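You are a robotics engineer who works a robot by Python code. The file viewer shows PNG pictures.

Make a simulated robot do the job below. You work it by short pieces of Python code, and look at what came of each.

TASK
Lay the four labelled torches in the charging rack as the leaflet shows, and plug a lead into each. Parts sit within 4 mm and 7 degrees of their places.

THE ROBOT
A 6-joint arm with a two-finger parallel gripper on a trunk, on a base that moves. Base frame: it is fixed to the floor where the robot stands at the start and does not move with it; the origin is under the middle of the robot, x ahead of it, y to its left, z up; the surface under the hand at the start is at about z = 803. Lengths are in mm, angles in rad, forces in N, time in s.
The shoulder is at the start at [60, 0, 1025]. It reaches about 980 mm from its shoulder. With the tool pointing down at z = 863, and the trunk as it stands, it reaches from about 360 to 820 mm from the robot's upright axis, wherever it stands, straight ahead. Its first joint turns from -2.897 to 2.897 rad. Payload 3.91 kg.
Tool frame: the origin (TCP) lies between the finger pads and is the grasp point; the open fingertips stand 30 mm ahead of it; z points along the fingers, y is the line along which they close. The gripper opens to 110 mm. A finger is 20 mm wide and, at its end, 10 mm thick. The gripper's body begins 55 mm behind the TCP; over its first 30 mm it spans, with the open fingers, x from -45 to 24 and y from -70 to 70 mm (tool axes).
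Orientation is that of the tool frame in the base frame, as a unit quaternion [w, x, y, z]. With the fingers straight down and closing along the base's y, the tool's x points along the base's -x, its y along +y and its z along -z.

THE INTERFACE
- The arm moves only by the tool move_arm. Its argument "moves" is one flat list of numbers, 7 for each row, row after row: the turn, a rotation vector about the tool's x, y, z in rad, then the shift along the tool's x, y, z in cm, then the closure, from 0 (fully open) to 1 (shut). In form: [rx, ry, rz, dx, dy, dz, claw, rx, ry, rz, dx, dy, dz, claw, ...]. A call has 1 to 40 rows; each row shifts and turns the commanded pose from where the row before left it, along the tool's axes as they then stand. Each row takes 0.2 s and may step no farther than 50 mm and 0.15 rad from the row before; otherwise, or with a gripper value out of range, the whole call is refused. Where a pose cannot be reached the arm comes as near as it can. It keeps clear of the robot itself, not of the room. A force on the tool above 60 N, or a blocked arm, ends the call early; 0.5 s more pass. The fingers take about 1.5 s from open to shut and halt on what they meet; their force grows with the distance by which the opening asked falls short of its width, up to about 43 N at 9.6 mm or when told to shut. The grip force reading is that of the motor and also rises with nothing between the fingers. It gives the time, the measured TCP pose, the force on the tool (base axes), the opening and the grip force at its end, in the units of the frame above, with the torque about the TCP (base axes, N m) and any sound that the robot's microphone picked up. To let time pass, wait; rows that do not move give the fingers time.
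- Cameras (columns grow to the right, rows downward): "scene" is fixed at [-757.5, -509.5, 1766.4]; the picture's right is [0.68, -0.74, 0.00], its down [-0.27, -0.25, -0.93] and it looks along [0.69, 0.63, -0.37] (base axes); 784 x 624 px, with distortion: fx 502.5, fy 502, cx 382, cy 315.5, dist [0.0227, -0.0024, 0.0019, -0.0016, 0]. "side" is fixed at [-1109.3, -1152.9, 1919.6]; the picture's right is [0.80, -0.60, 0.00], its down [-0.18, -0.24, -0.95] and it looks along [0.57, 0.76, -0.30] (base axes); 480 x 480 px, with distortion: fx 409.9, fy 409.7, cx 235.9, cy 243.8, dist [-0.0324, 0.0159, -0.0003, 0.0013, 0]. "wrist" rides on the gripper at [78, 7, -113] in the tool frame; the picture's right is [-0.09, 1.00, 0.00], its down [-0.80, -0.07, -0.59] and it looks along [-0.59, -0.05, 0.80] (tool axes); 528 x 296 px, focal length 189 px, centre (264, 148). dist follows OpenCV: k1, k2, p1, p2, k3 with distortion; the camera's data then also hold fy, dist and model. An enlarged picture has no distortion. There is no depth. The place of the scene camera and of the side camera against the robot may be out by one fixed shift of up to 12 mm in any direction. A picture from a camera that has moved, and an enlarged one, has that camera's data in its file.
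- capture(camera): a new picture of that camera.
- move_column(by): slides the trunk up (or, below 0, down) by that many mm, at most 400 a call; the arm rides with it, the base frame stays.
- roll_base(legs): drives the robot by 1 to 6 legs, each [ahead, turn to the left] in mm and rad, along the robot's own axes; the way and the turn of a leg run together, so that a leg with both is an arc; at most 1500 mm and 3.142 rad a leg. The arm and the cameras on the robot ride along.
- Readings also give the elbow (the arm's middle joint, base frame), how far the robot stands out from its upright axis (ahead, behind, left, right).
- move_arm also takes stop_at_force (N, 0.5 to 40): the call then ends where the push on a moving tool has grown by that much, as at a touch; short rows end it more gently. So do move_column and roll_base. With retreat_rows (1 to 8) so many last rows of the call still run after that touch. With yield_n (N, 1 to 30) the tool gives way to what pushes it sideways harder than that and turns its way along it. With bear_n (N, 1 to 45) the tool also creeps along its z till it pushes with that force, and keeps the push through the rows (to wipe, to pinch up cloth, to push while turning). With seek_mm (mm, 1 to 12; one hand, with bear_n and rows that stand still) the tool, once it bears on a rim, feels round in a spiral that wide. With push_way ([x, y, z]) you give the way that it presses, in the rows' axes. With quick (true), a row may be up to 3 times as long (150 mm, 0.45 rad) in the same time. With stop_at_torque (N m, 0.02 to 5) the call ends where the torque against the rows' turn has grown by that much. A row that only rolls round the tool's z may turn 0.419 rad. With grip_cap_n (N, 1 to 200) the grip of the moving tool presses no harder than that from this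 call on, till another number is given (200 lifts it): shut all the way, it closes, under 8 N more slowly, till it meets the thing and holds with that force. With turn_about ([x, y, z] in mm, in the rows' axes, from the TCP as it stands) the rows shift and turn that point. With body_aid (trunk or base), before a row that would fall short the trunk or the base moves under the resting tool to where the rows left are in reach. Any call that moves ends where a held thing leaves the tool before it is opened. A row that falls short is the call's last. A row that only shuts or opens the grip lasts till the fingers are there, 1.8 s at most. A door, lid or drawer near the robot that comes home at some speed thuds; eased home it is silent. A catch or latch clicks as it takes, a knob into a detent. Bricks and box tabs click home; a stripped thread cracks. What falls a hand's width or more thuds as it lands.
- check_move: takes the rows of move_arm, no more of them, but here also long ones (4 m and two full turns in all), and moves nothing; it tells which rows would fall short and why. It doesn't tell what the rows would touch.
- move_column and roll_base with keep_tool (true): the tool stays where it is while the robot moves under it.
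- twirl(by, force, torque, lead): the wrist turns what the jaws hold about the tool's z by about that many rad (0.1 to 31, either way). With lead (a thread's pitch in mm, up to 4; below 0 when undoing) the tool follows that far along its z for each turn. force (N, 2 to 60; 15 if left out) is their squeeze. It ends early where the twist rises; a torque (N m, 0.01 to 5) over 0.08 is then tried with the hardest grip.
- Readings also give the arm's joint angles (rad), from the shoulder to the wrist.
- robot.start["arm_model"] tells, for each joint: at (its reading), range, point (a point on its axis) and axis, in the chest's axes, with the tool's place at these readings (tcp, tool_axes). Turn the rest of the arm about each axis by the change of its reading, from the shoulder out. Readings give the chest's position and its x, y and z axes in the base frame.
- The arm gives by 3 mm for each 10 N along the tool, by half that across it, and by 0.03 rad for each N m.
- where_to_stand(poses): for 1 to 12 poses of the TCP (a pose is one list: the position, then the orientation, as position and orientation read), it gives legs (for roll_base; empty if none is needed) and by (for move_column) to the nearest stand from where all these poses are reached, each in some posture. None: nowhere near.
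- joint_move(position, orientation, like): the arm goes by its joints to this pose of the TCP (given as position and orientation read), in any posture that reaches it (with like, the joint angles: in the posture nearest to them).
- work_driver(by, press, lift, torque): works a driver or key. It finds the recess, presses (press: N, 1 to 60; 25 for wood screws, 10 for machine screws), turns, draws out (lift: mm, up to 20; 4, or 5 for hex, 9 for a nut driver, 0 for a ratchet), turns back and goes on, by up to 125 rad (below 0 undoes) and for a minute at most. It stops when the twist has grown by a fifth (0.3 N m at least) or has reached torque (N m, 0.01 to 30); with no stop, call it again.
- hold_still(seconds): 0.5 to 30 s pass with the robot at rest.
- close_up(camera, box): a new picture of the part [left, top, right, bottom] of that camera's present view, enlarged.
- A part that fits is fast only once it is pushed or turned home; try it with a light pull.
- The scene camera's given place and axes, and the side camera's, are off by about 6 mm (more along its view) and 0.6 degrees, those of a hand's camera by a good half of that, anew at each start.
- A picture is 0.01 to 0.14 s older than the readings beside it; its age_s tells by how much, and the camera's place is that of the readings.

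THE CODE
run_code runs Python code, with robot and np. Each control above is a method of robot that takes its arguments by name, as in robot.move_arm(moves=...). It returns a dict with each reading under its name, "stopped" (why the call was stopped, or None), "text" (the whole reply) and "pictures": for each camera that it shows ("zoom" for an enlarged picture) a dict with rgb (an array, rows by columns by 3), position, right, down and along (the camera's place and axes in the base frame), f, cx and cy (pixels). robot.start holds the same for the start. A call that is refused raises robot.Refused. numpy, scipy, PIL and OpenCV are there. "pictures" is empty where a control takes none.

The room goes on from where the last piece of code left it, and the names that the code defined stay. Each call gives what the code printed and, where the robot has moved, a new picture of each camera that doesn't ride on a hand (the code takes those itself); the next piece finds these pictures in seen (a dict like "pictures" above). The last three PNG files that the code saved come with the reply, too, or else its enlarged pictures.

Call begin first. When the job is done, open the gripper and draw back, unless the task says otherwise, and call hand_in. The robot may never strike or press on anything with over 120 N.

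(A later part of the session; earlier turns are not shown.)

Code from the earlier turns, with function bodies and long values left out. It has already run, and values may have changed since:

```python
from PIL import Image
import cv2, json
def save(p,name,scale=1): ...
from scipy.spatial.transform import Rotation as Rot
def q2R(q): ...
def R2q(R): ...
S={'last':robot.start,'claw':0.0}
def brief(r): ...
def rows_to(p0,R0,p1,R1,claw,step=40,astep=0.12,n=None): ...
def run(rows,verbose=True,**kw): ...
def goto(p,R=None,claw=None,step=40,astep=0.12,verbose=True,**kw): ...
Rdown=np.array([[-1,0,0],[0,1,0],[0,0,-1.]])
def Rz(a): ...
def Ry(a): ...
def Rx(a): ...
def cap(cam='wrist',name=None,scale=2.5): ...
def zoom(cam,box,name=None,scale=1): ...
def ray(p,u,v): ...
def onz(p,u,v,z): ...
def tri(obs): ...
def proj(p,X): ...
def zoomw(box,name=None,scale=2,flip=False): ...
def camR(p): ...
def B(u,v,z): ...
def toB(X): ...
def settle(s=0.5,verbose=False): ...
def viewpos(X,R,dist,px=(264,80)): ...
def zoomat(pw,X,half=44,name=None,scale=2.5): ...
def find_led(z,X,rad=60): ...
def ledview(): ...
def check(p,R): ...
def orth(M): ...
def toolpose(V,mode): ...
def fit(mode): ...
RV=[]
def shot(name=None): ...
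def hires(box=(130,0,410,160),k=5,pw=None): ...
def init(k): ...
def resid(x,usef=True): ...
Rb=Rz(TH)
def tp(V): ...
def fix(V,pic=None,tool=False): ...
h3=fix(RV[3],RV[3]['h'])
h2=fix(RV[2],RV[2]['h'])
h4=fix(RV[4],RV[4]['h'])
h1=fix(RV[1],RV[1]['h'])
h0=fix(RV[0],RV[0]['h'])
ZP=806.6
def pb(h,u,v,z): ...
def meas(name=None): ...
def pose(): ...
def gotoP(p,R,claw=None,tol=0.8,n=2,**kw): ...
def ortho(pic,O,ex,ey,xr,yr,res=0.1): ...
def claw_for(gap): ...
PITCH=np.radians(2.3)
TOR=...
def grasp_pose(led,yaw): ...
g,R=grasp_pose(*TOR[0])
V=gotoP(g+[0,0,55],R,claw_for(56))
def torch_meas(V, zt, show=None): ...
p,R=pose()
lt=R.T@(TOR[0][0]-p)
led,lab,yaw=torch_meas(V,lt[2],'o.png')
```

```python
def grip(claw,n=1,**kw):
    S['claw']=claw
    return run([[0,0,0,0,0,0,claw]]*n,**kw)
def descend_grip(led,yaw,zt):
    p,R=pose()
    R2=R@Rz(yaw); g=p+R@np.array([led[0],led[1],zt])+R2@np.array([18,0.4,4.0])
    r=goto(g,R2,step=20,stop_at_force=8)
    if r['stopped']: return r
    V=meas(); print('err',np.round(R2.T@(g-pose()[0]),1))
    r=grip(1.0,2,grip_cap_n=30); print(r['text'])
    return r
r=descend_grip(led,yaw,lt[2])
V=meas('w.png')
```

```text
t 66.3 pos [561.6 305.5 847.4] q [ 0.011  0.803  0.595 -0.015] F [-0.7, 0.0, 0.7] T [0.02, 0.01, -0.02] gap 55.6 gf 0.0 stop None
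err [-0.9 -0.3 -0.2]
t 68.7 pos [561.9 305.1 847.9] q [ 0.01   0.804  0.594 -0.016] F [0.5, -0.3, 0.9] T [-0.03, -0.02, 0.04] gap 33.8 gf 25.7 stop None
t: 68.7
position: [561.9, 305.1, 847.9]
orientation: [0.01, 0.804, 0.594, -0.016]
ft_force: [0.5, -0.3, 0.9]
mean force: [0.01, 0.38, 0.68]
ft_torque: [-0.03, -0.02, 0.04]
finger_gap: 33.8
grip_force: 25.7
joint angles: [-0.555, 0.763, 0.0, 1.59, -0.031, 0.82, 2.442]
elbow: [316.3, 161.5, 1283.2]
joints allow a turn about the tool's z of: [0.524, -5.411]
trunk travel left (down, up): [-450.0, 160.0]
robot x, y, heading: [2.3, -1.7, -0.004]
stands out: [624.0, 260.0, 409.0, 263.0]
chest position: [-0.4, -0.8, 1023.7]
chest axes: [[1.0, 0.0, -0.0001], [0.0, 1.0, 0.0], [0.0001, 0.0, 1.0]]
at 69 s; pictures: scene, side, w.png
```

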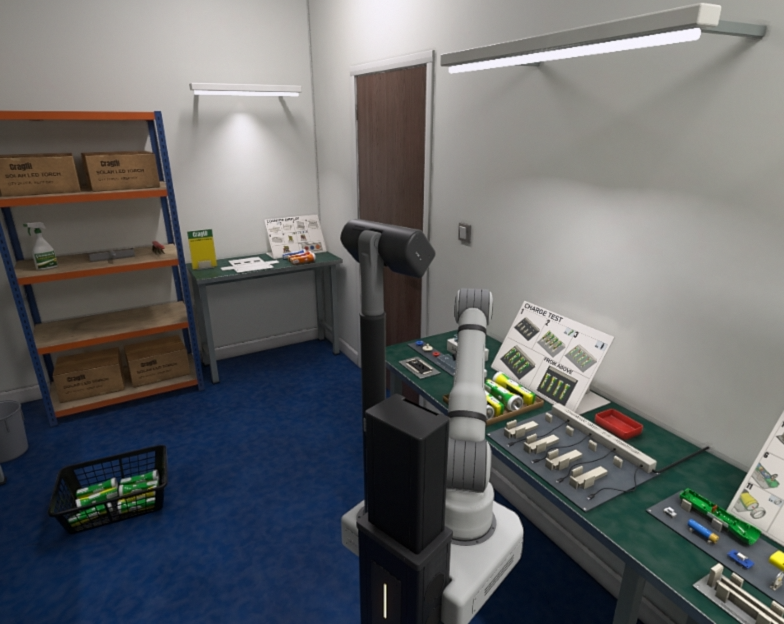

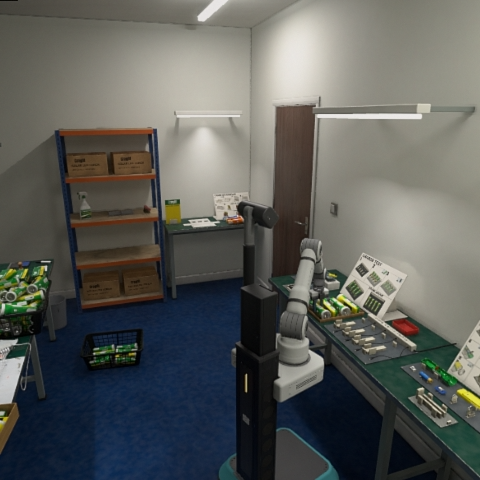

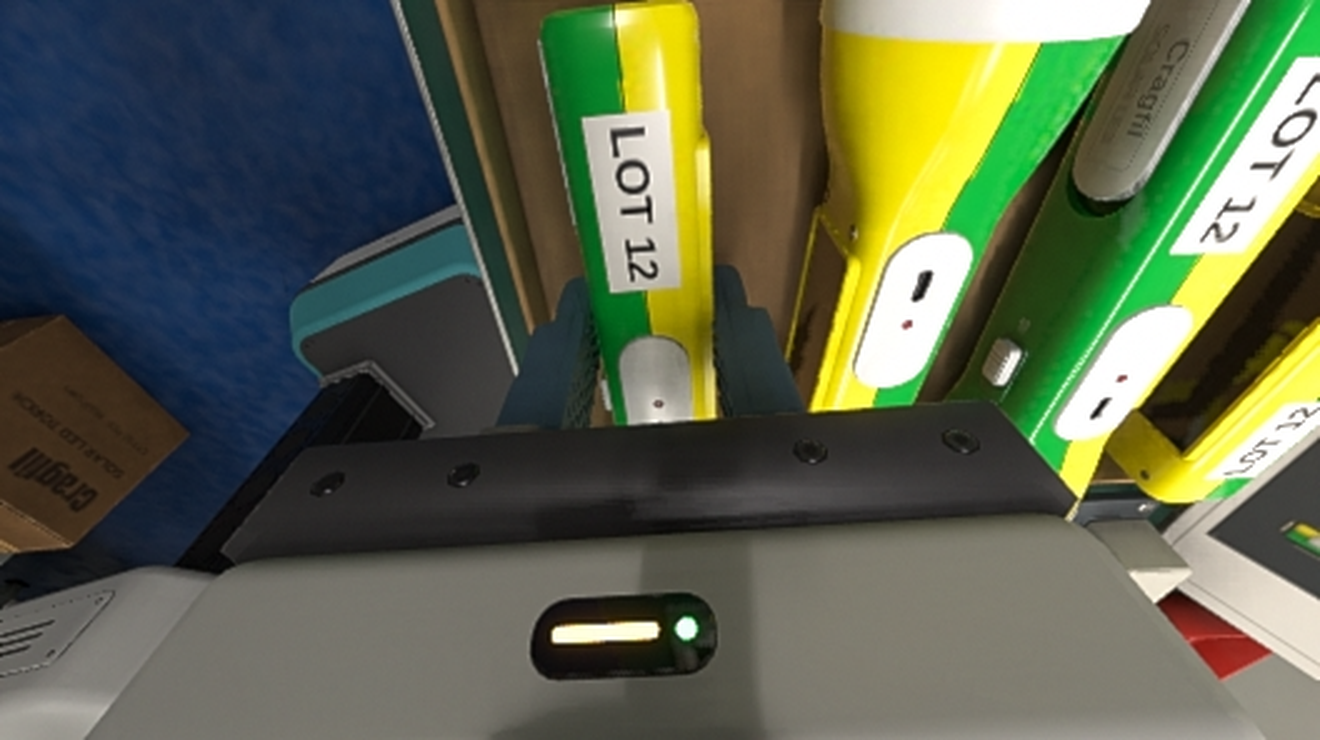

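```python
SV=[12.5,100.5,188.5,276.5]
Rr=Rb@Rdown
def carry(slot):
    p,R=pose()
    goto(p+[0,0,30],R,step=10); 
    goto(p+[0,0,130],R,step=30)
    r=goto(B(518,SV[slot],975),Rr,step=30,astep=0.1)
    V=gotoP(B(518,SV[slot],905),Rr,step=20)
    V['h']=hires((190,0,330,170),5,V['pw']); save(V['h'],'h.png')
    return V
V=carry(0)
led,lab,yaw=torch_meas(V,-4.2,'o.png')
```

```text
t 70.1 pos [561.4 305.6 878.4] q [ 0.009  0.803  0.596 -0.016] F [-0.2, -0.4, -1.8] T [0.0, -0.03, 0.0] gap 33.8 gf 25.1 stop None
t 71.4 pos [558.1 304.  977.1] q [ 0.01   0.803  0.595 -0.017] F [0.0, -0.1, -1.4] T [0.0, -0.02, 0.01] gap 33.8 gf 25.7 stop None
t 75.0 pos [ 497.  -155.2  974.3] q [0.001 0.163 0.987 0.001] F [-0.4, 0.4, -1.6] T [-0.01, 0.02, 0.01] gap 33.8 gf 25.7 stop None
at [518.2  12.9 905.4] err [-0.2 -0.4 -0.4] [ 0.0015  0.     -0.0033] F [-0.1, -0.5, -0.9] gap 33.8 j [0.339, 0.421, 0.0, 2.037, 0.003, 0.682, -0.014]
LED [-18.19  -0.03] label [39.35  0.25] size 19.7 39.9 90.0 dist 57.54 yaw 0.0049
at 79 s; pictures: scene, side, h.png, o.png
```

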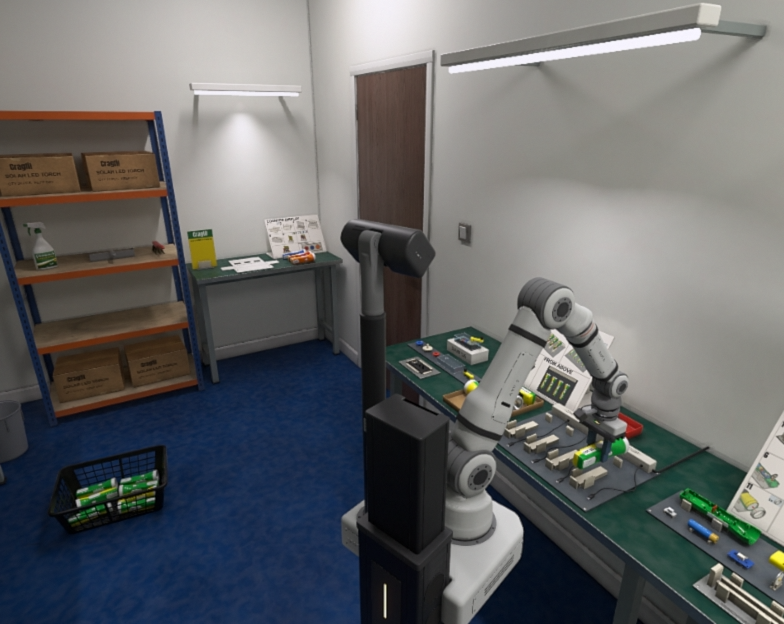

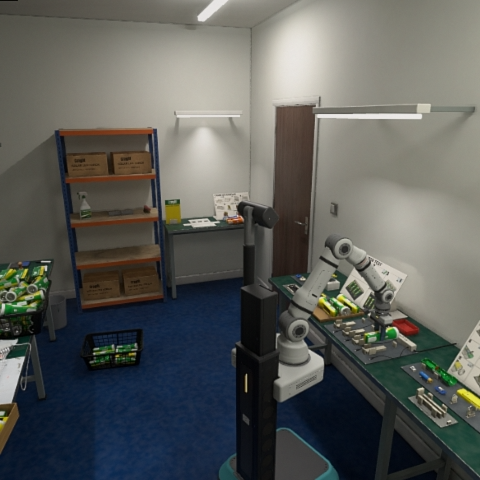

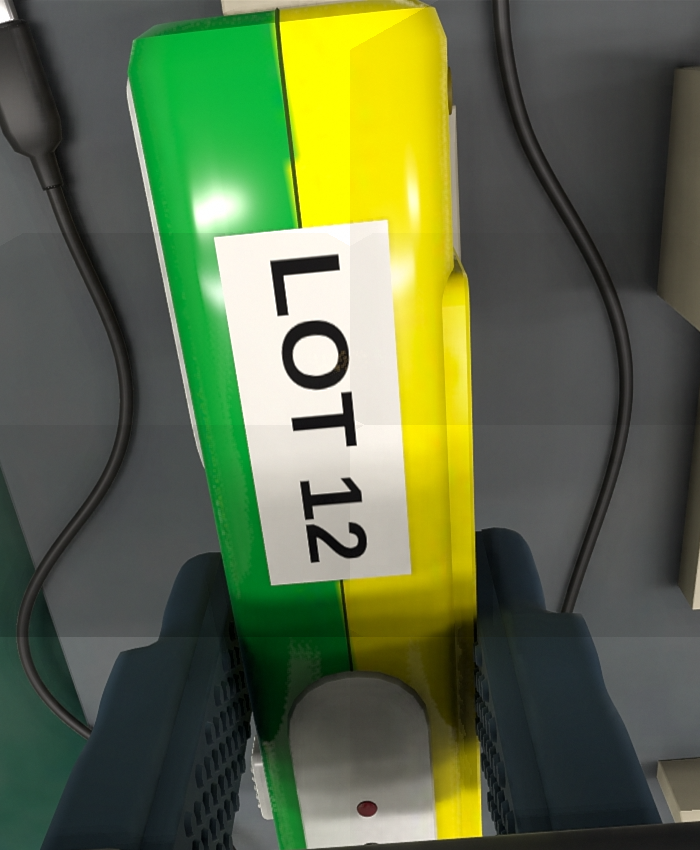

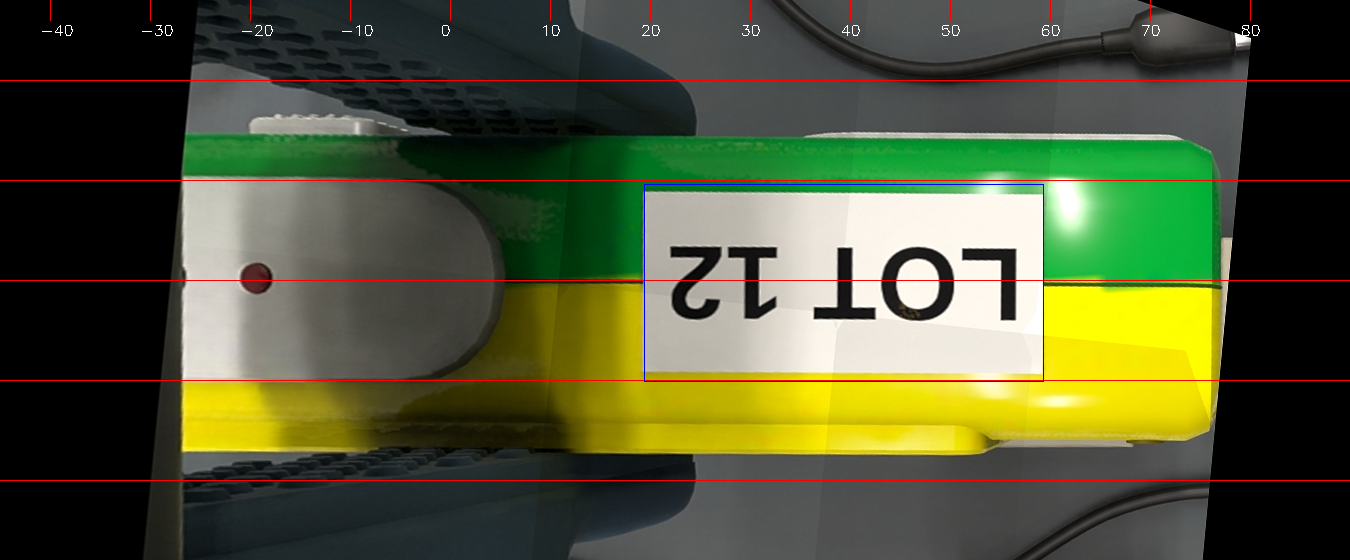

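```python
def lower(slot,led,yaw):
    R=Rr@Rz(-yaw)
    u=440.8+led[0]+95.3; v=SV[slot]-0.3
    V=gotoP(B(u,v,882),R,tol=0.6,step=12)
    r=goto(B(u,v,850),R,step=2.5,stop_at_force=4)
    V=meas('w.png'); print(np.round(toB(pose()[0]),1),S['last']['text'])
    return V
V=lower(0,led,yaw)
z=zoom('scene',[560,420,650,500],'z1.png')
```

```text
at [517.4  12.1 880.6] err [0.5 0.1 1.4] [-0.0013  0.0063  0.0014] F [0.4, 1.0, -1.1] gap 33.8 j [0.337, 0.463, 0.0, 2.056, -0.003, 0.616, -0.016]
t 84.3 pos [ 493.8 -153.6  862.4] q [0.001 0.159 0.987 0.   ] F [2.8, -1.7, -0.7] T [-0.02, -0.02, 0.0] gap 33.8 gf 25.4 stop stopped in row 9: the force on the tool changed by as much as was asked; the commanded pose now lies on the row's line, as far along as the tool got
[517.7  11.6 862.3] t: 84.8
position: [493.6, -153.7, 862.6]
orientation: [0.003, 0.159, 0.987, 0.001]
ft_force: [4.0, -1.5, -2.1]
mean force: [2.39, -0.95, -1.28]
ft_torque: [-0.03, -0.11, -0.02]
finger_gap: 33.8
grip_force: 26.0
joint angles: [0.342, 0.499, 0.0, 2.061, 0.005, 0.576, -0.026]
elbow: [269.8, -75.0, 1355.2]
trunk travel left (down, up): [-448.0, 162.0]
robot x, y, heading: [2.3, -1.7, -0.004]
stands out: [550.0, 260.0, 263.0, 263.0]
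chest position: [0.0, -0.9, 1023.7]
chest axes: [[1.0, 0.0, -0.0005], [0.0, 1.0, 0.0], [0.0005, 0.0, 1.0]]
at 85 s; pictures: scene, side, w.png, z1.png
```

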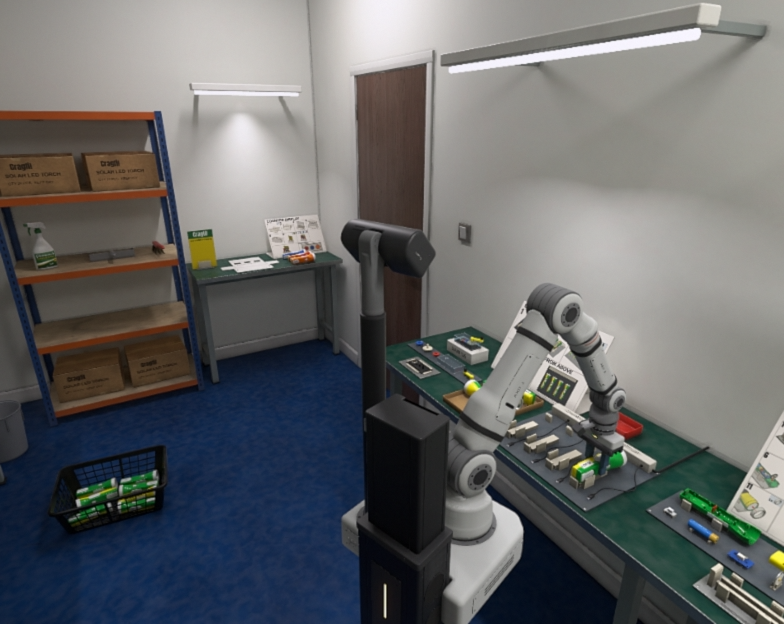

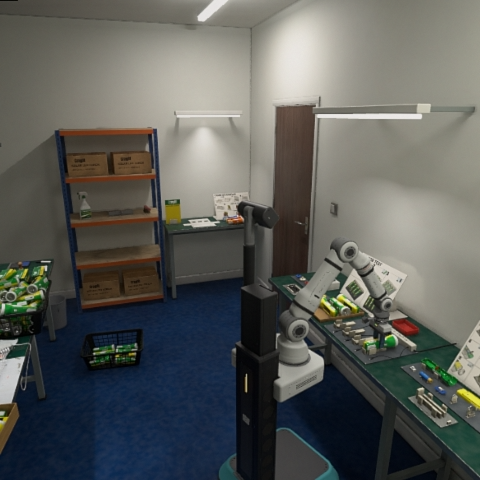

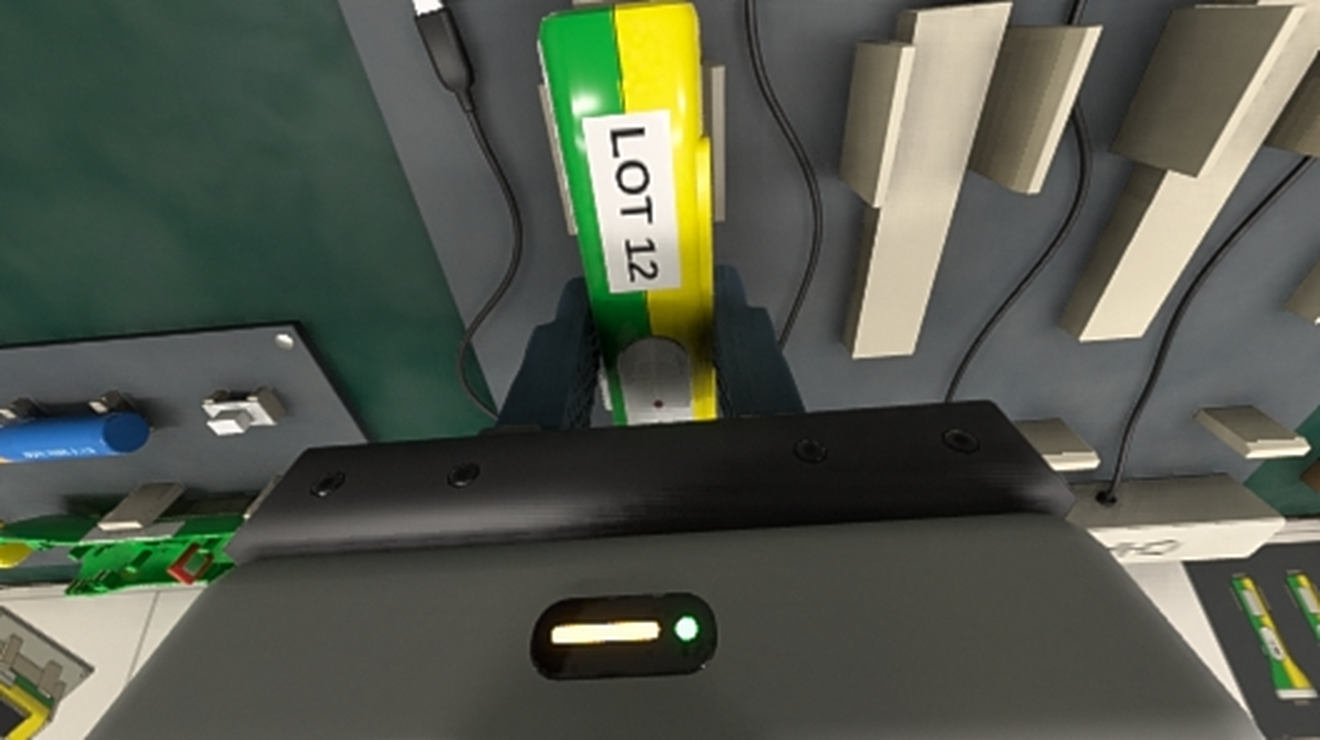

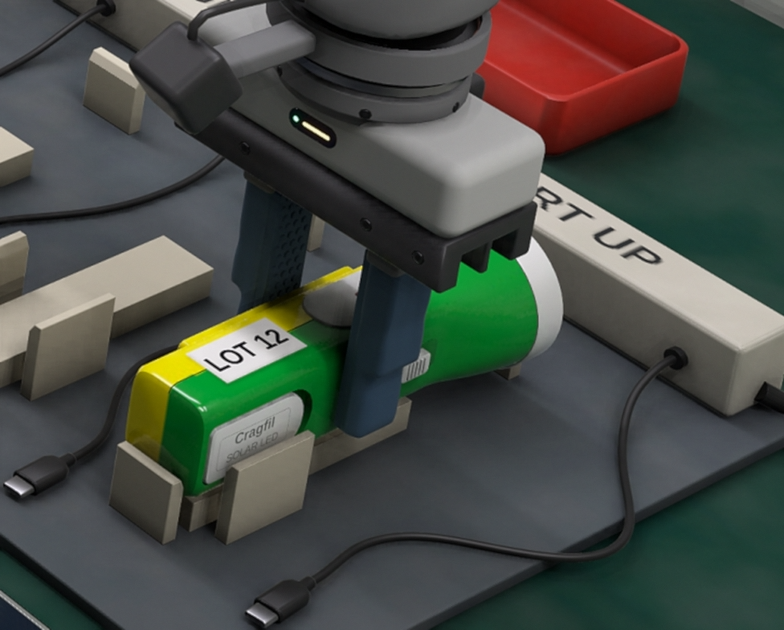

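```python
def rel(dB,n=1,rv=(0,0,0),**kw):
    p,R=pose(); d=R.T@(Rb@np.array(dB,float))/10/n
    return run([[rv[0]/n,rv[1]/n,rv[2]/n,*d,S['claw']]]*n,**kw)
def FB(r=None):
    r=r or S['last']; return np.round(toB(r.get('mean force',r['ft_force'])),1)
r=rel([1.0,0.2,0]); r=settle(); print(FB())
r=rel([0,0,-12],8,stop_at_force=5); V=meas(); print(np.round(toB(pose()[0]),1),FB(),S['last']['ft_torque'])
z=zoom('scene',[560,420,650,500],'z1.png')
```

```text
t 85.2 pos [ 493.7 -153.8  862.6] q [0.002 0.159 0.987 0.002] F [0.1, -0.5, -1.1] T [0.0, 0.02, 0.0] gap 33.8 gf 25.7 stop None
[ 0.   0.6 -1.3]
t 87.3 pos [ 496.1 -153.1  858.3] q [-0.003  0.158  0.988  0.001] F [0.2, 0.0, 1.4] T [0.02, 0.09, -0.02] gap 33.8 gf 25.7 stop stopped in row 6: the force on the tool changed by as much as was asked; the commanded pose now lies on the row's line, as far along as the tool got
[518.8  12.8 858.4] [ 0.2 -0.2  1.2] [0.09, 0.17, 0.01]
at 88 s; pictures: scene, side, z1.png
```

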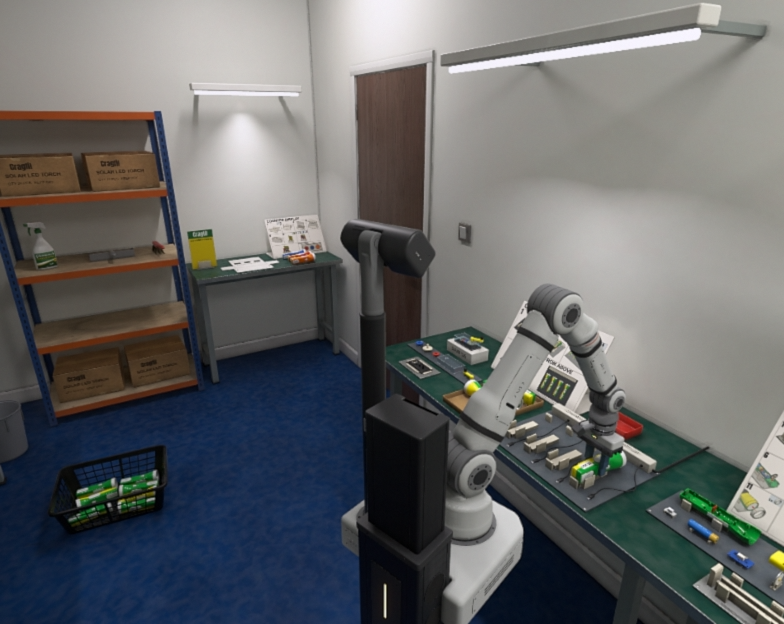

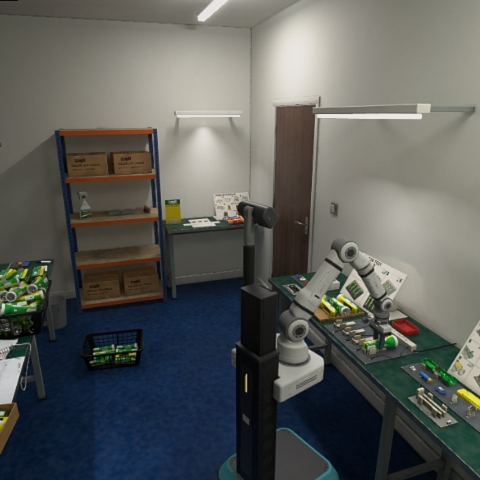

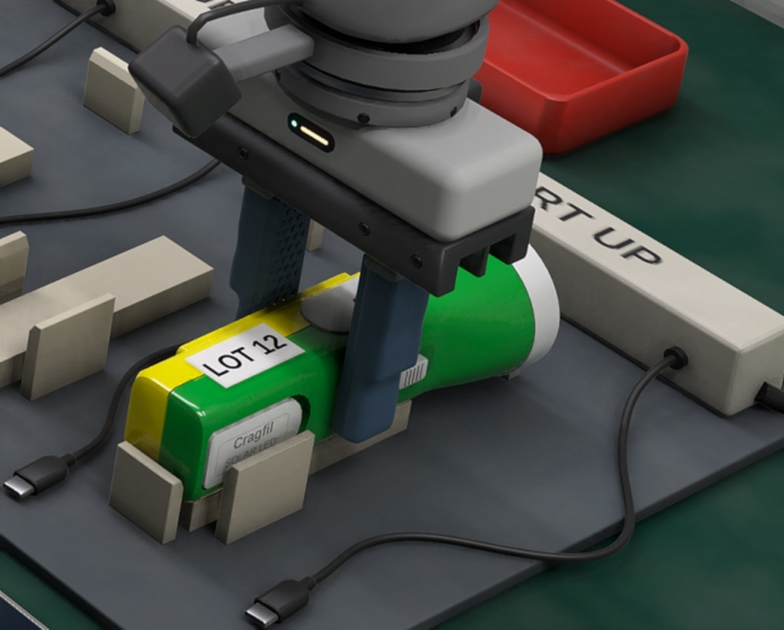

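```python
def release():
    r=rel([0,0,-0.5]); 
    r=grip(claw_for(50),2)
    p,R=pose()
    goto(p+[0,0,55],R,step=15)
    V=meas(); V['h']=hires((190,0,330,170),5,V['pw']); save(V['h'],'h.png'); return V
V=release()
p,R=pose(); zt=(p[2]-862.5); led,lab,yaw=torch_meas(V,zt,'o.png'); print(toB(p+R@np.array([*led,zt])))
z=zoom('scene',[560,420,650,500],'z1.png')
```

```text
t 88.1 pos [ 496.  -152.9  858.4] q [-0.003  0.157  0.988 -0.002] F [0.1, -0.7, 0.8] T [0.08, 0.19, 0.01] gap 33.8 gf 25.4 stop None
t 88.9 pos [ 496.1 -152.8  858.1] q [-0.003  0.157  0.988 -0.002] F [0.8, 0.2, -0.1] T [-0.01, -0.01, -0.01] gap 49.8 gf 0.1 stop None
t 90.2 pos [ 495.3 -152.3  911.1] q [-0.003  0.157  0.988 -0.002] F [-0.6, -0.3, 0.2] T [0.0, -0.02, 0.0] gap 49.8 gf 0.1 stop None
LED [-18.93   0.04] label [38.13  0.15] size 39.72 20.12 0.86 dist 57.06 yaw 0.0019
[536.12859668  12.7070805  862.40275629]
at 91 s; pictures: scene, side, h.png, o.png, z1.png
```

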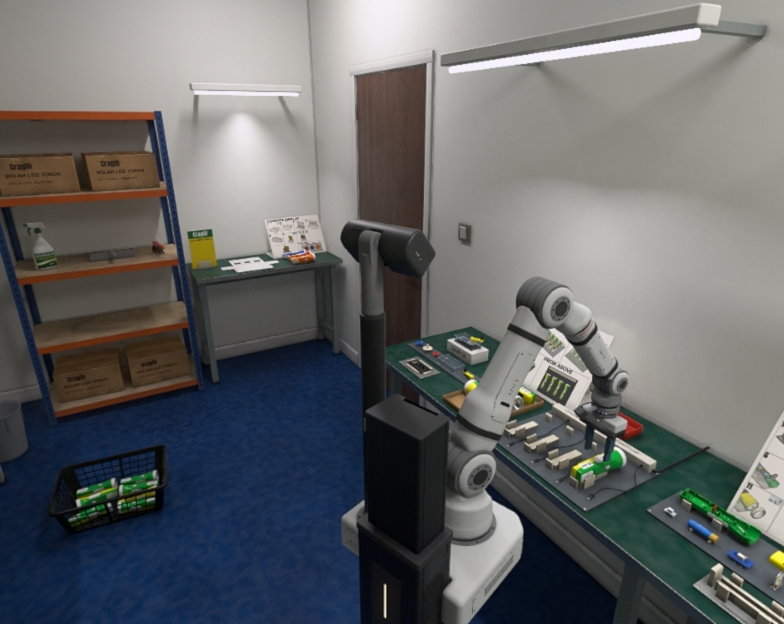

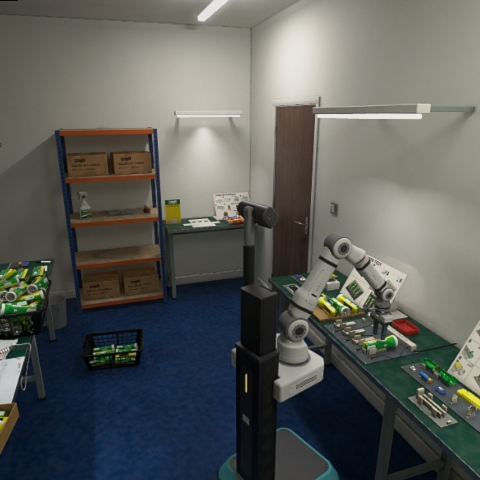

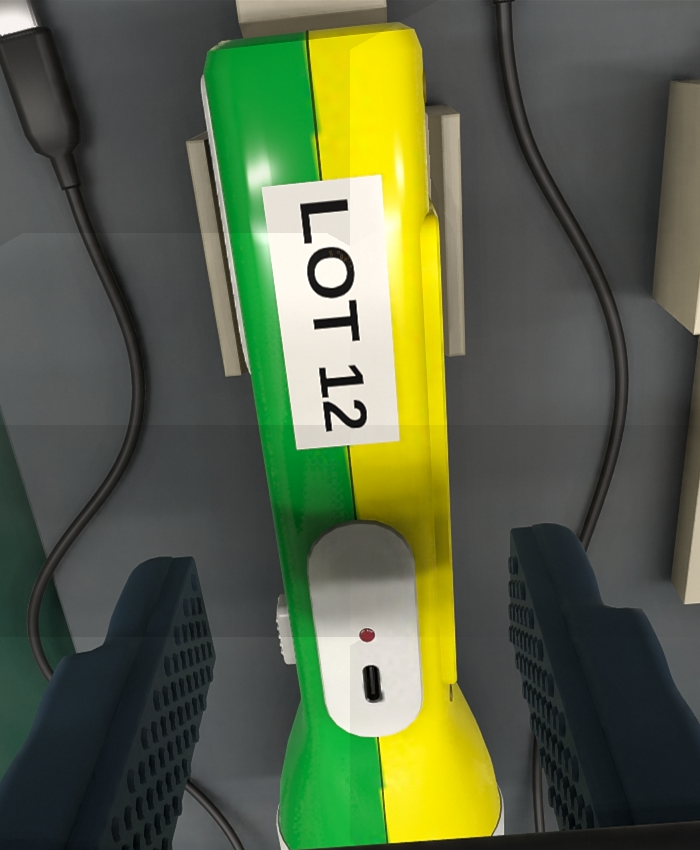

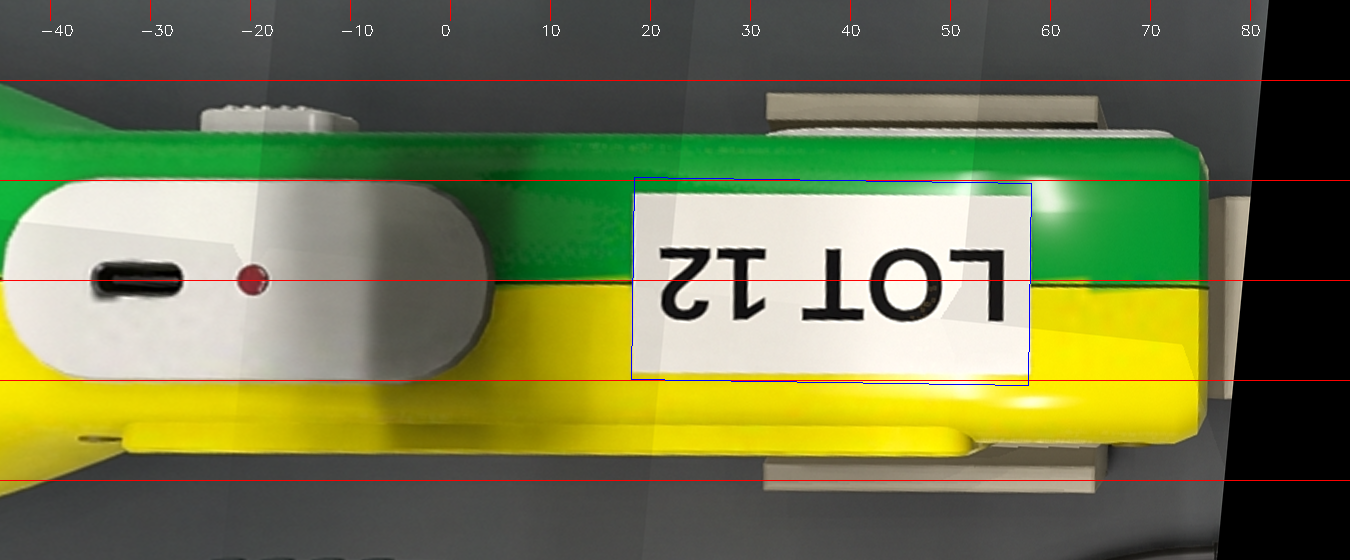

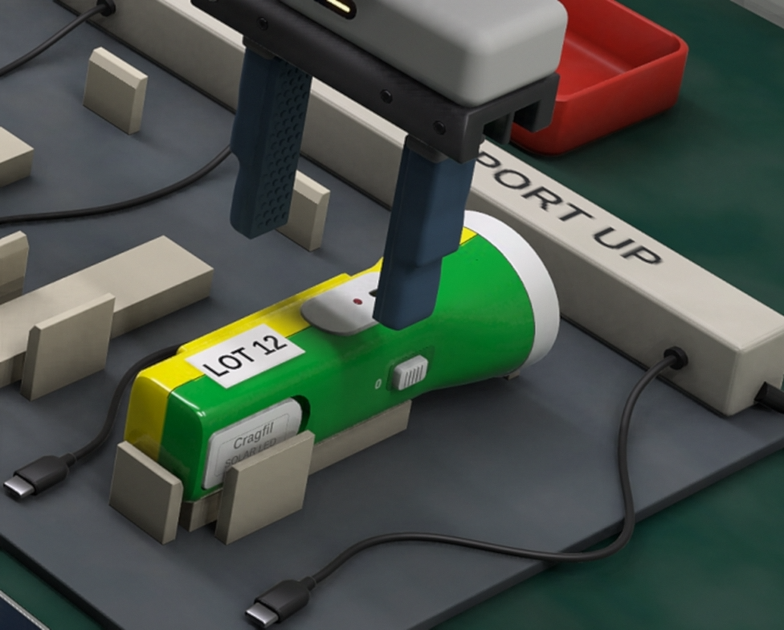

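```python
def approach(i):
    p,R=pose(); goto([p[0],p[1],975],R,verbose=False)
    g,R=grasp_pose(*TOR[i])
    c=check(g+[0,0,128],R); print(c['text'])
    goto(g+[0,0,128],R,claw_for(54),verbose=False)
    V=gotoP(g+[0,0,55],R)
    V['h']=hires((190,0,330,170),5,V['pw']); save(V['h'],'h.png')
    p,R=pose(); lt=R.T@(TOR[i][0]-p); print('expected',lt)
    led,lab,yaw=torch_meas(V,lt[2],'o.png')
    return led,yaw,lt[2]
A=approach(1)
```

```text
every row is in reach
at [502.2 455.3 901.9] err [-0.2  0.5  0.4] [-0.0043  0.0002 -0.0005] F [0.0, -0.1, -0.4] gap 53.8 j [-0.443, 0.731, 0.0, 1.471, 0.031, 0.908, -0.787]
expected [-16.31669264   0.47290692  50.62589941]
LED [-16.47  -0.24] label [45.98 -0.04] size 50.03 17.85 0.25 dist 62.45 yaw 0.0033
at 98 s; pictures: scene, side, h.png, o.png
```

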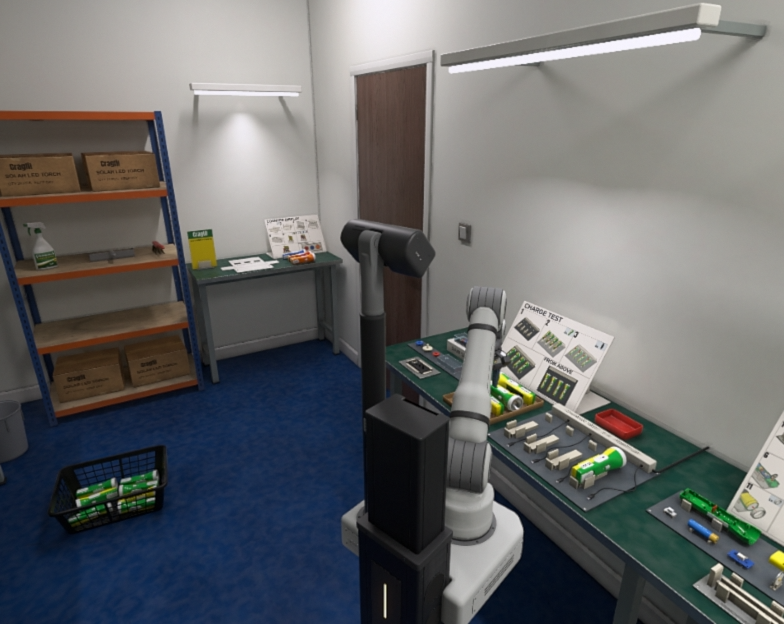

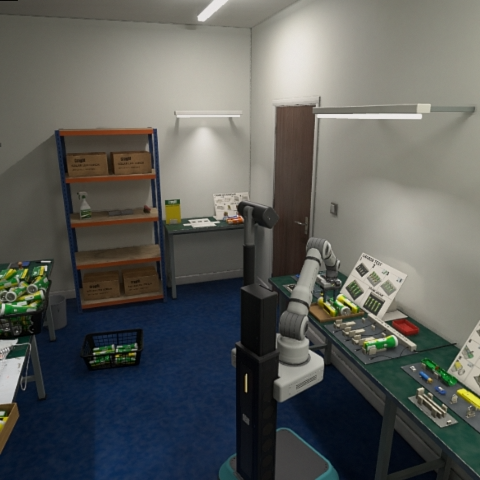

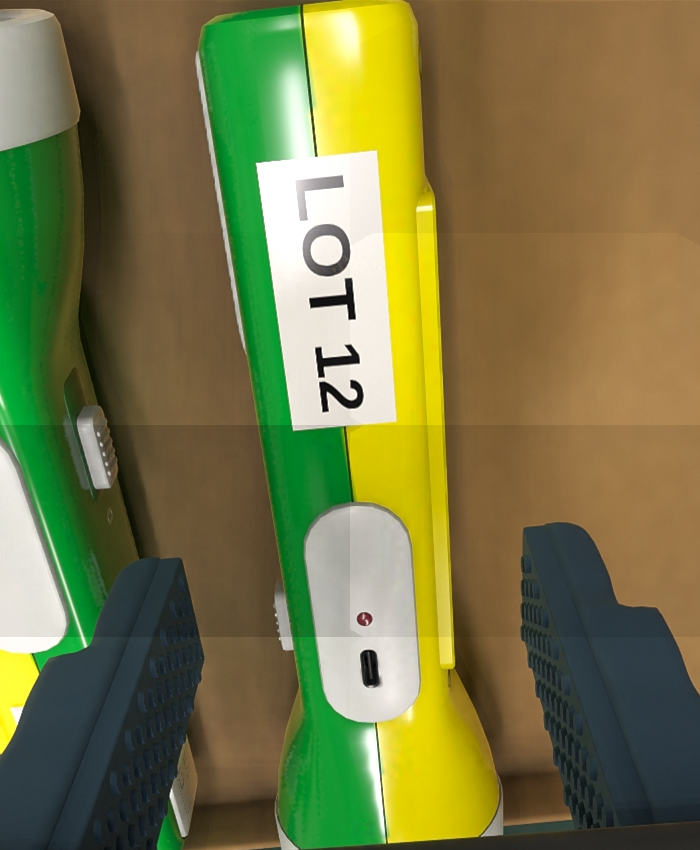

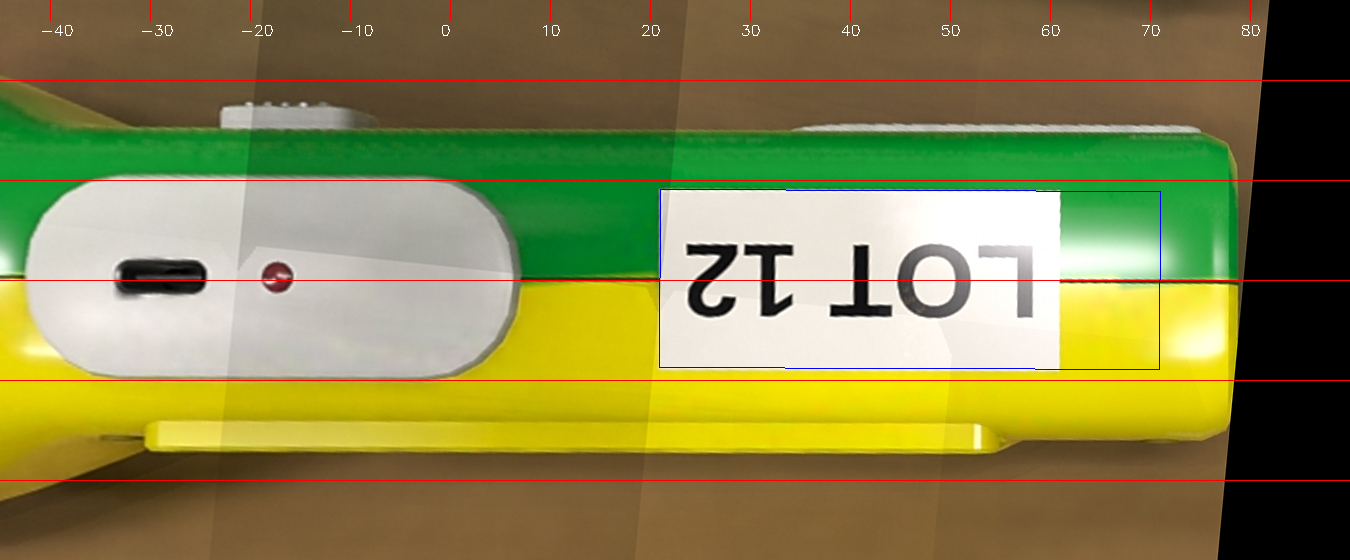

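```python
def descend_grip(led,yaw,zt):
    p,R=pose()
    R2=R@Rz(yaw); g=p+R@np.array([led[0],led[1],zt])+R2@np.array([18,0.4,4.0])
    r=goto(g,R2,step=20,stop_at_force=8)
    assert not r['stopped']
    V=meas(); print('err',np.round(R2.T@(g-pose()[0]),1))
    r=grip(1.0,2,grip_cap_n=30); assert 31<r['finger_gap']<36
    return r
descend_grip(*A)
V=carry(1)
led,lab,yaw=torch_meas(V,-4.2,'o.png')
```

```text
t 100.7 pos [620.  272.2 847. ] q [ 0.017 -0.569  0.822  0.01 ] F [1.1, 0.2, 0.9] T [-0.01, 0.0, -0.01] gap 53.8 gf 0.1 stop None
err [ 0.2 -1.1 -0.5]
t 102.9 pos [620.3 272.5 847.2] q [ 0.017 -0.569  0.822  0.011] F [0.3, 0.0, 0.5] T [0.01, -0.02, -0.02] gap 33.7 gf 25.5 stop None
t 103.9 pos [621.4 273.6 877.9] q [ 0.016 -0.569  0.822  0.01 ] F [0.4, 0.6, -1.4] T [-0.04, -0.03, 0.02] gap 33.7 gf 25.3 stop None
t 105.1 pos [618.9 271.5 976.8] q [ 0.016 -0.569  0.822  0.01 ] F [0.7, 0.7, -0.8] T [-0.03, 0.01, 0.01] gap 33.7 gf 25.3 stop None
t 108.8 pos [524.7 -69.  974.8] q [ 0.     0.162  0.987 -0.001] F [-0.3, -0.1, -0.8] T [0.02, -0.03, 0.01] gap 33.7 gf 25.7 stop None
at [517.4 100.6 905.2] err [ 0.6 -0.1 -0.2] [-0.0022 -0.0001 -0.0001] F [0.0, -0.6, -1.3] gap 33.7 j [0.148, 0.435, 0.0, 2.014, -0.002, 0.695, 0.178]
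LED [-17.63  -0.02] label [40.05  0.2 ] size 39.9 20.4 0.0 dist 57.68 yaw 0.0038
at 110 s; pictures: scene, side, h.png, o.png
```

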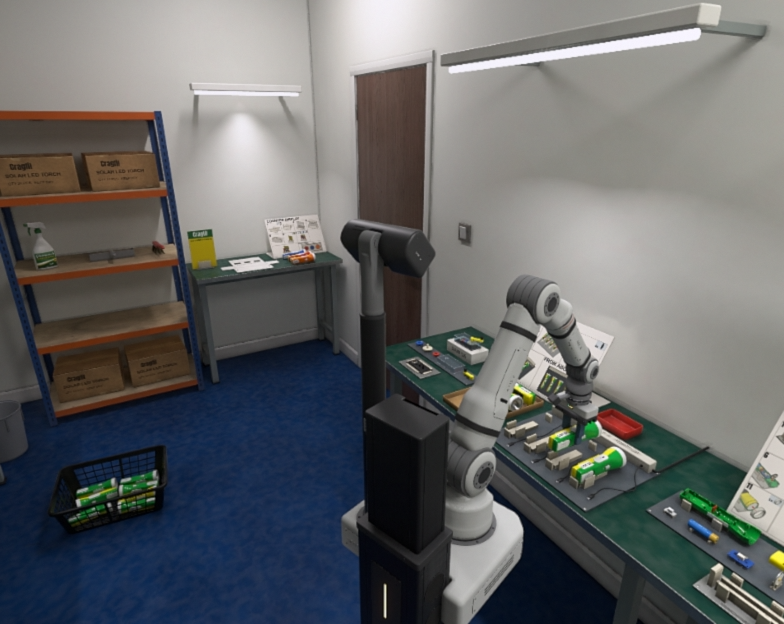

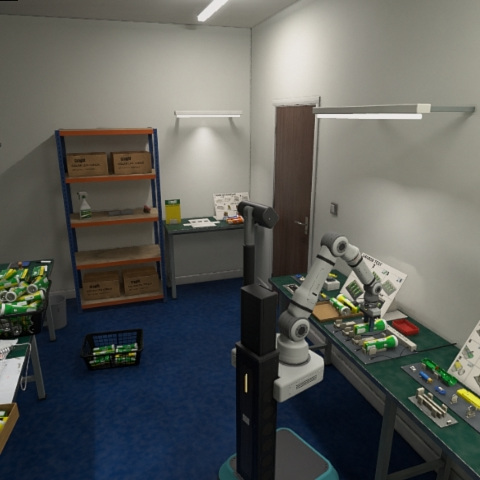

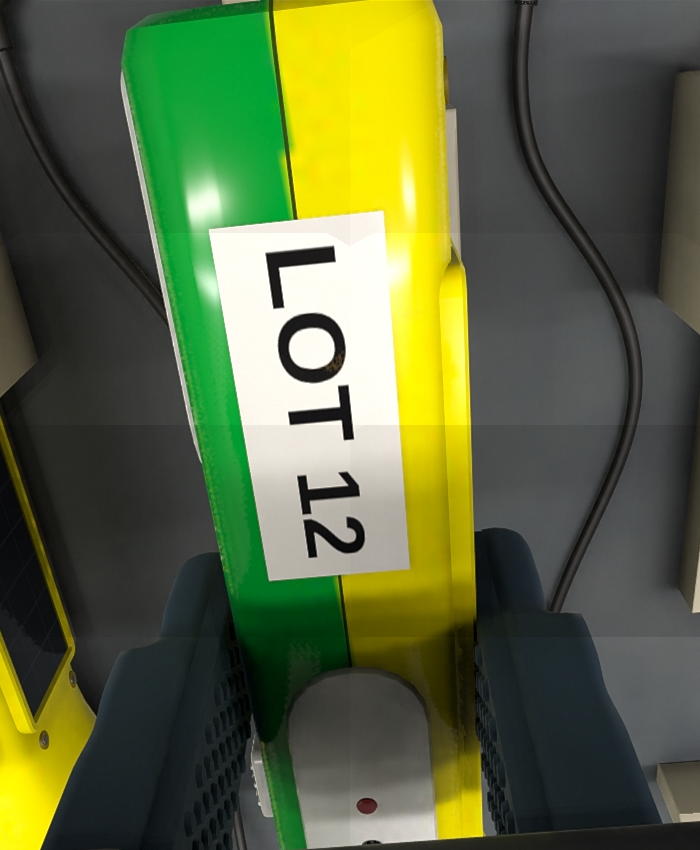

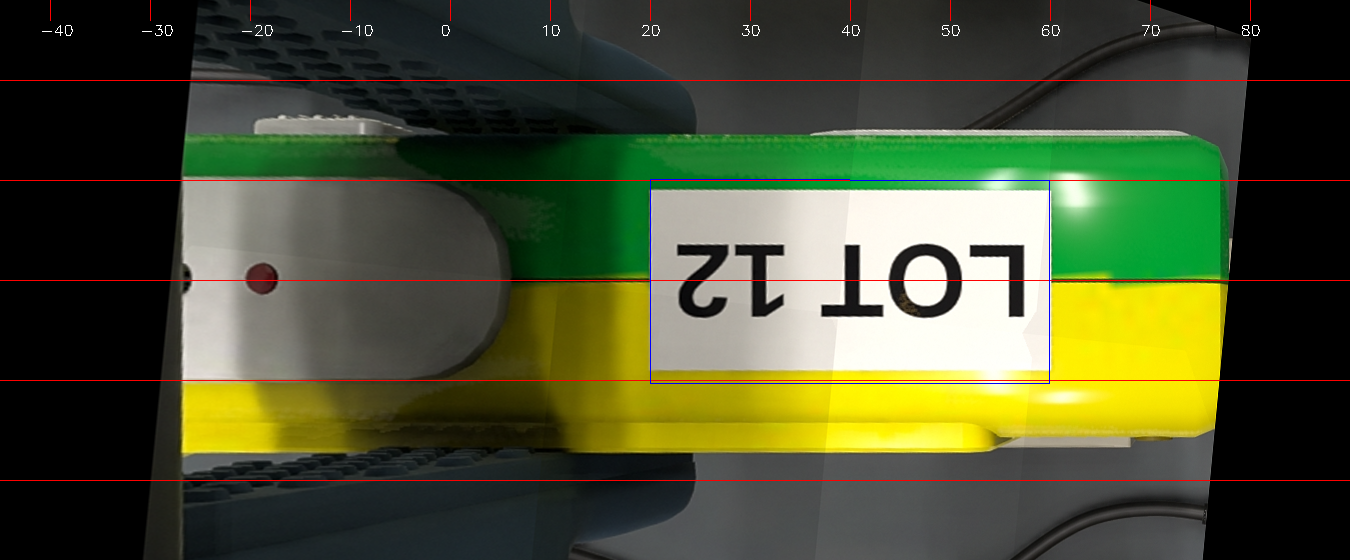

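```python
def lower(slot,led,yaw):
    R=Rr@Rz(-yaw)
    u=441.5+led[0]+95.3; v=SV[slot]
    V=gotoP(B(u,v,880),R,tol=0.7,step=12)
    r=goto(B(u,v,852),R,step=2,stop_at_force=4,verbose=False)
    for k in range(3):
        V=meas(); p=toB(pose()[0]); F=FB(); print(np.round(p,1),F,S['last']['ft_torque'])
        if p[2]<859.3 and F[2]>-0.3: return True
        d=np.clip(F[:2]*0.3,-0.9,0.9); rel([d[0],d[1],0],verbose=False)
        rel([0,0,853-p[2]],max(2,int((p[2]-853)/1.5)),stop_at_force=4,verbose=False)
    return False
ok=lower(1,led,yaw); print(ok)
if ok:
    V=release()
    p,R=pose(); zt=(p[2]-861.5); led,lab,yaw=torch_meas(V,zt); print(toB(p+R@np.array([*led,zt])))
z=zoom('scene',[530,405,650,500],'z1.png')
```

```text
at [520.1 100.9 880.2] err [-0.9 -0.4 -0.2] [-0.0011 -0.003  -0.0039] F [-0.5, 0.9, -1.0] gap 33.7 j [0.15, 0.485, 0.0, 2.018, -0.002, 0.642, 0.176]
[518.9 100.3 858.5] [ 0.3  1.  -0.7] [0.01, 0.08, -0.07]
[518.7 100.4 858.5] [-0.2 -0.  -0.3] [0.04, 0.04, -0.01]
[518.6 100.9 859.1] [-0.3 -0.3 -0.7] [0.01, 0.07, 0.02]
False
at 123 s; pictures: scene, side, z1.png
```

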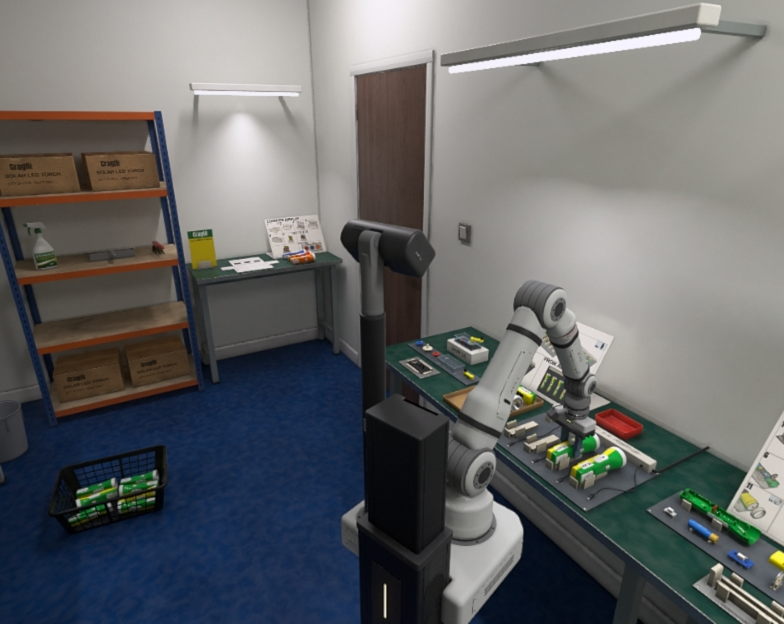

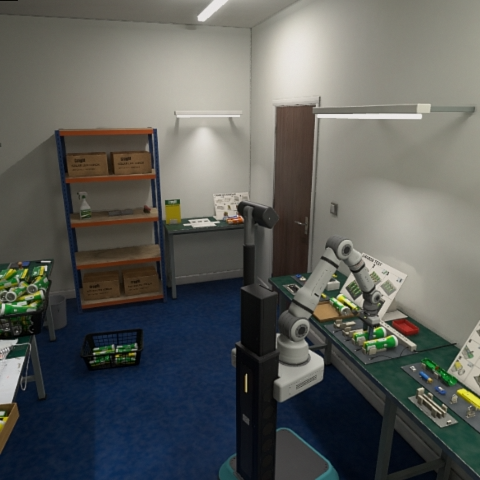

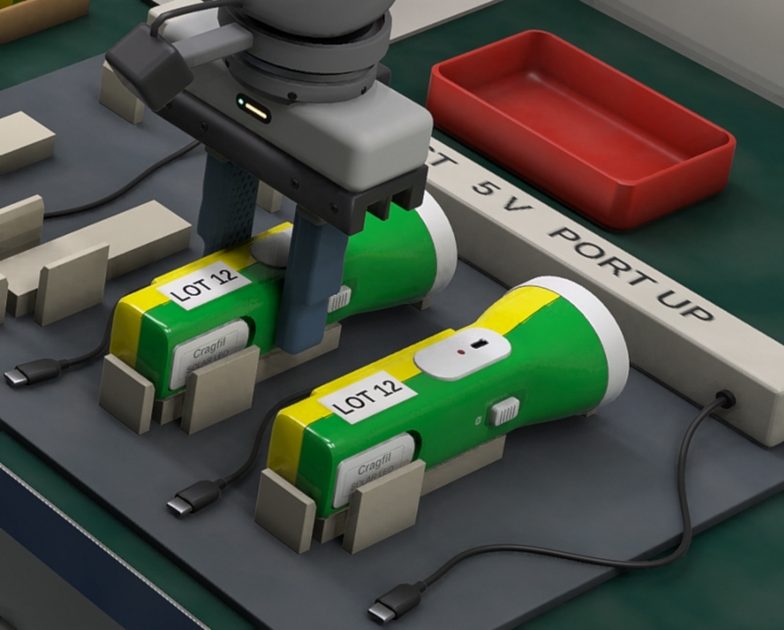

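```python
def lower(slot,led,yaw):
    R=Rr@Rz(-yaw)
    u=441.4+led[0]+95.3; v=SV[slot]
    V=gotoP(B(u,v,880),R,tol=0.7,step=12)
    r=goto(B(u,v,852),R,step=2,stop_at_force=4,verbose=False)
    for k in range(3):
        V=meas(); p=toB(pose()[0]); F=FB(); print(np.round(p,1),F,S['last']['ft_torque'])
        if p[2]<859.8: return True
        d=np.clip(F[:2]*0.3,-0.9,0.9); rel([d[0],d[1],0],verbose=False)
        rel([0,0,853-p[2]],max(2,int((p[2]-853)/1.5)),stop_at_force=4,verbose=False)
    return False
V=release()
p,R=pose(); zt=(p[2]-861.5); led,lab,yaw=torch_meas(V,zt,'o1.png'); print(toB(p+R@np.array([*led,zt])))
A=approach(2)
z=zoom('scene',[530,405,650,500],'z1.png')
```

```text
t 123.1 pos [523.3 -69.9 859.4] q [ 0.002  0.156  0.988 -0.001] F [0.5, -1.1, -0.6] T [-0.02, 0.08, 0.02] gap 33.7 gf 25.4 stop None
t 124.0 pos [523.5 -69.7 858.9] q [ 0.002  0.156  0.988 -0.001] F [-0.6, 0.9, -0.2] T [0.0, 0.02, -0.03] gap 49.6 gf 0.0 stop None
t 125.3 pos [524.6 -68.7 912.7] q [ 0.002  0.156  0.988 -0.001] F [-0.6, -0.8, 0.3] T [0.03, 0.01, 0.0] gap 49.6 gf 0.0 stop None
LED [-16.39  -0.27] label [42.42 -0.03] size 20.33 43.19 87.29 dist 58.81 yaw 0.004
[535.66910024 101.99500559 861.57485807]
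every row is in reach
at [571.1 468.1 900.9] err [-0.4  0.2  1.4] [-0.0035  0.0039  0.0053] F [0.5, 0.8, -0.4] gap 53.7 j [-0.403, 0.918, 0.0, 1.112, -0.031, 1.145, 2.353]
expected [-15.50449905  -0.31665972  49.6187255 ]
LED [-15.49   0.21] label [41.98  1.08] size 40.05 17.95 0.92 dist 57.48 yaw 0.0152
at 133 s; pictures: scene, side, h.png, o.png, z1.png
```

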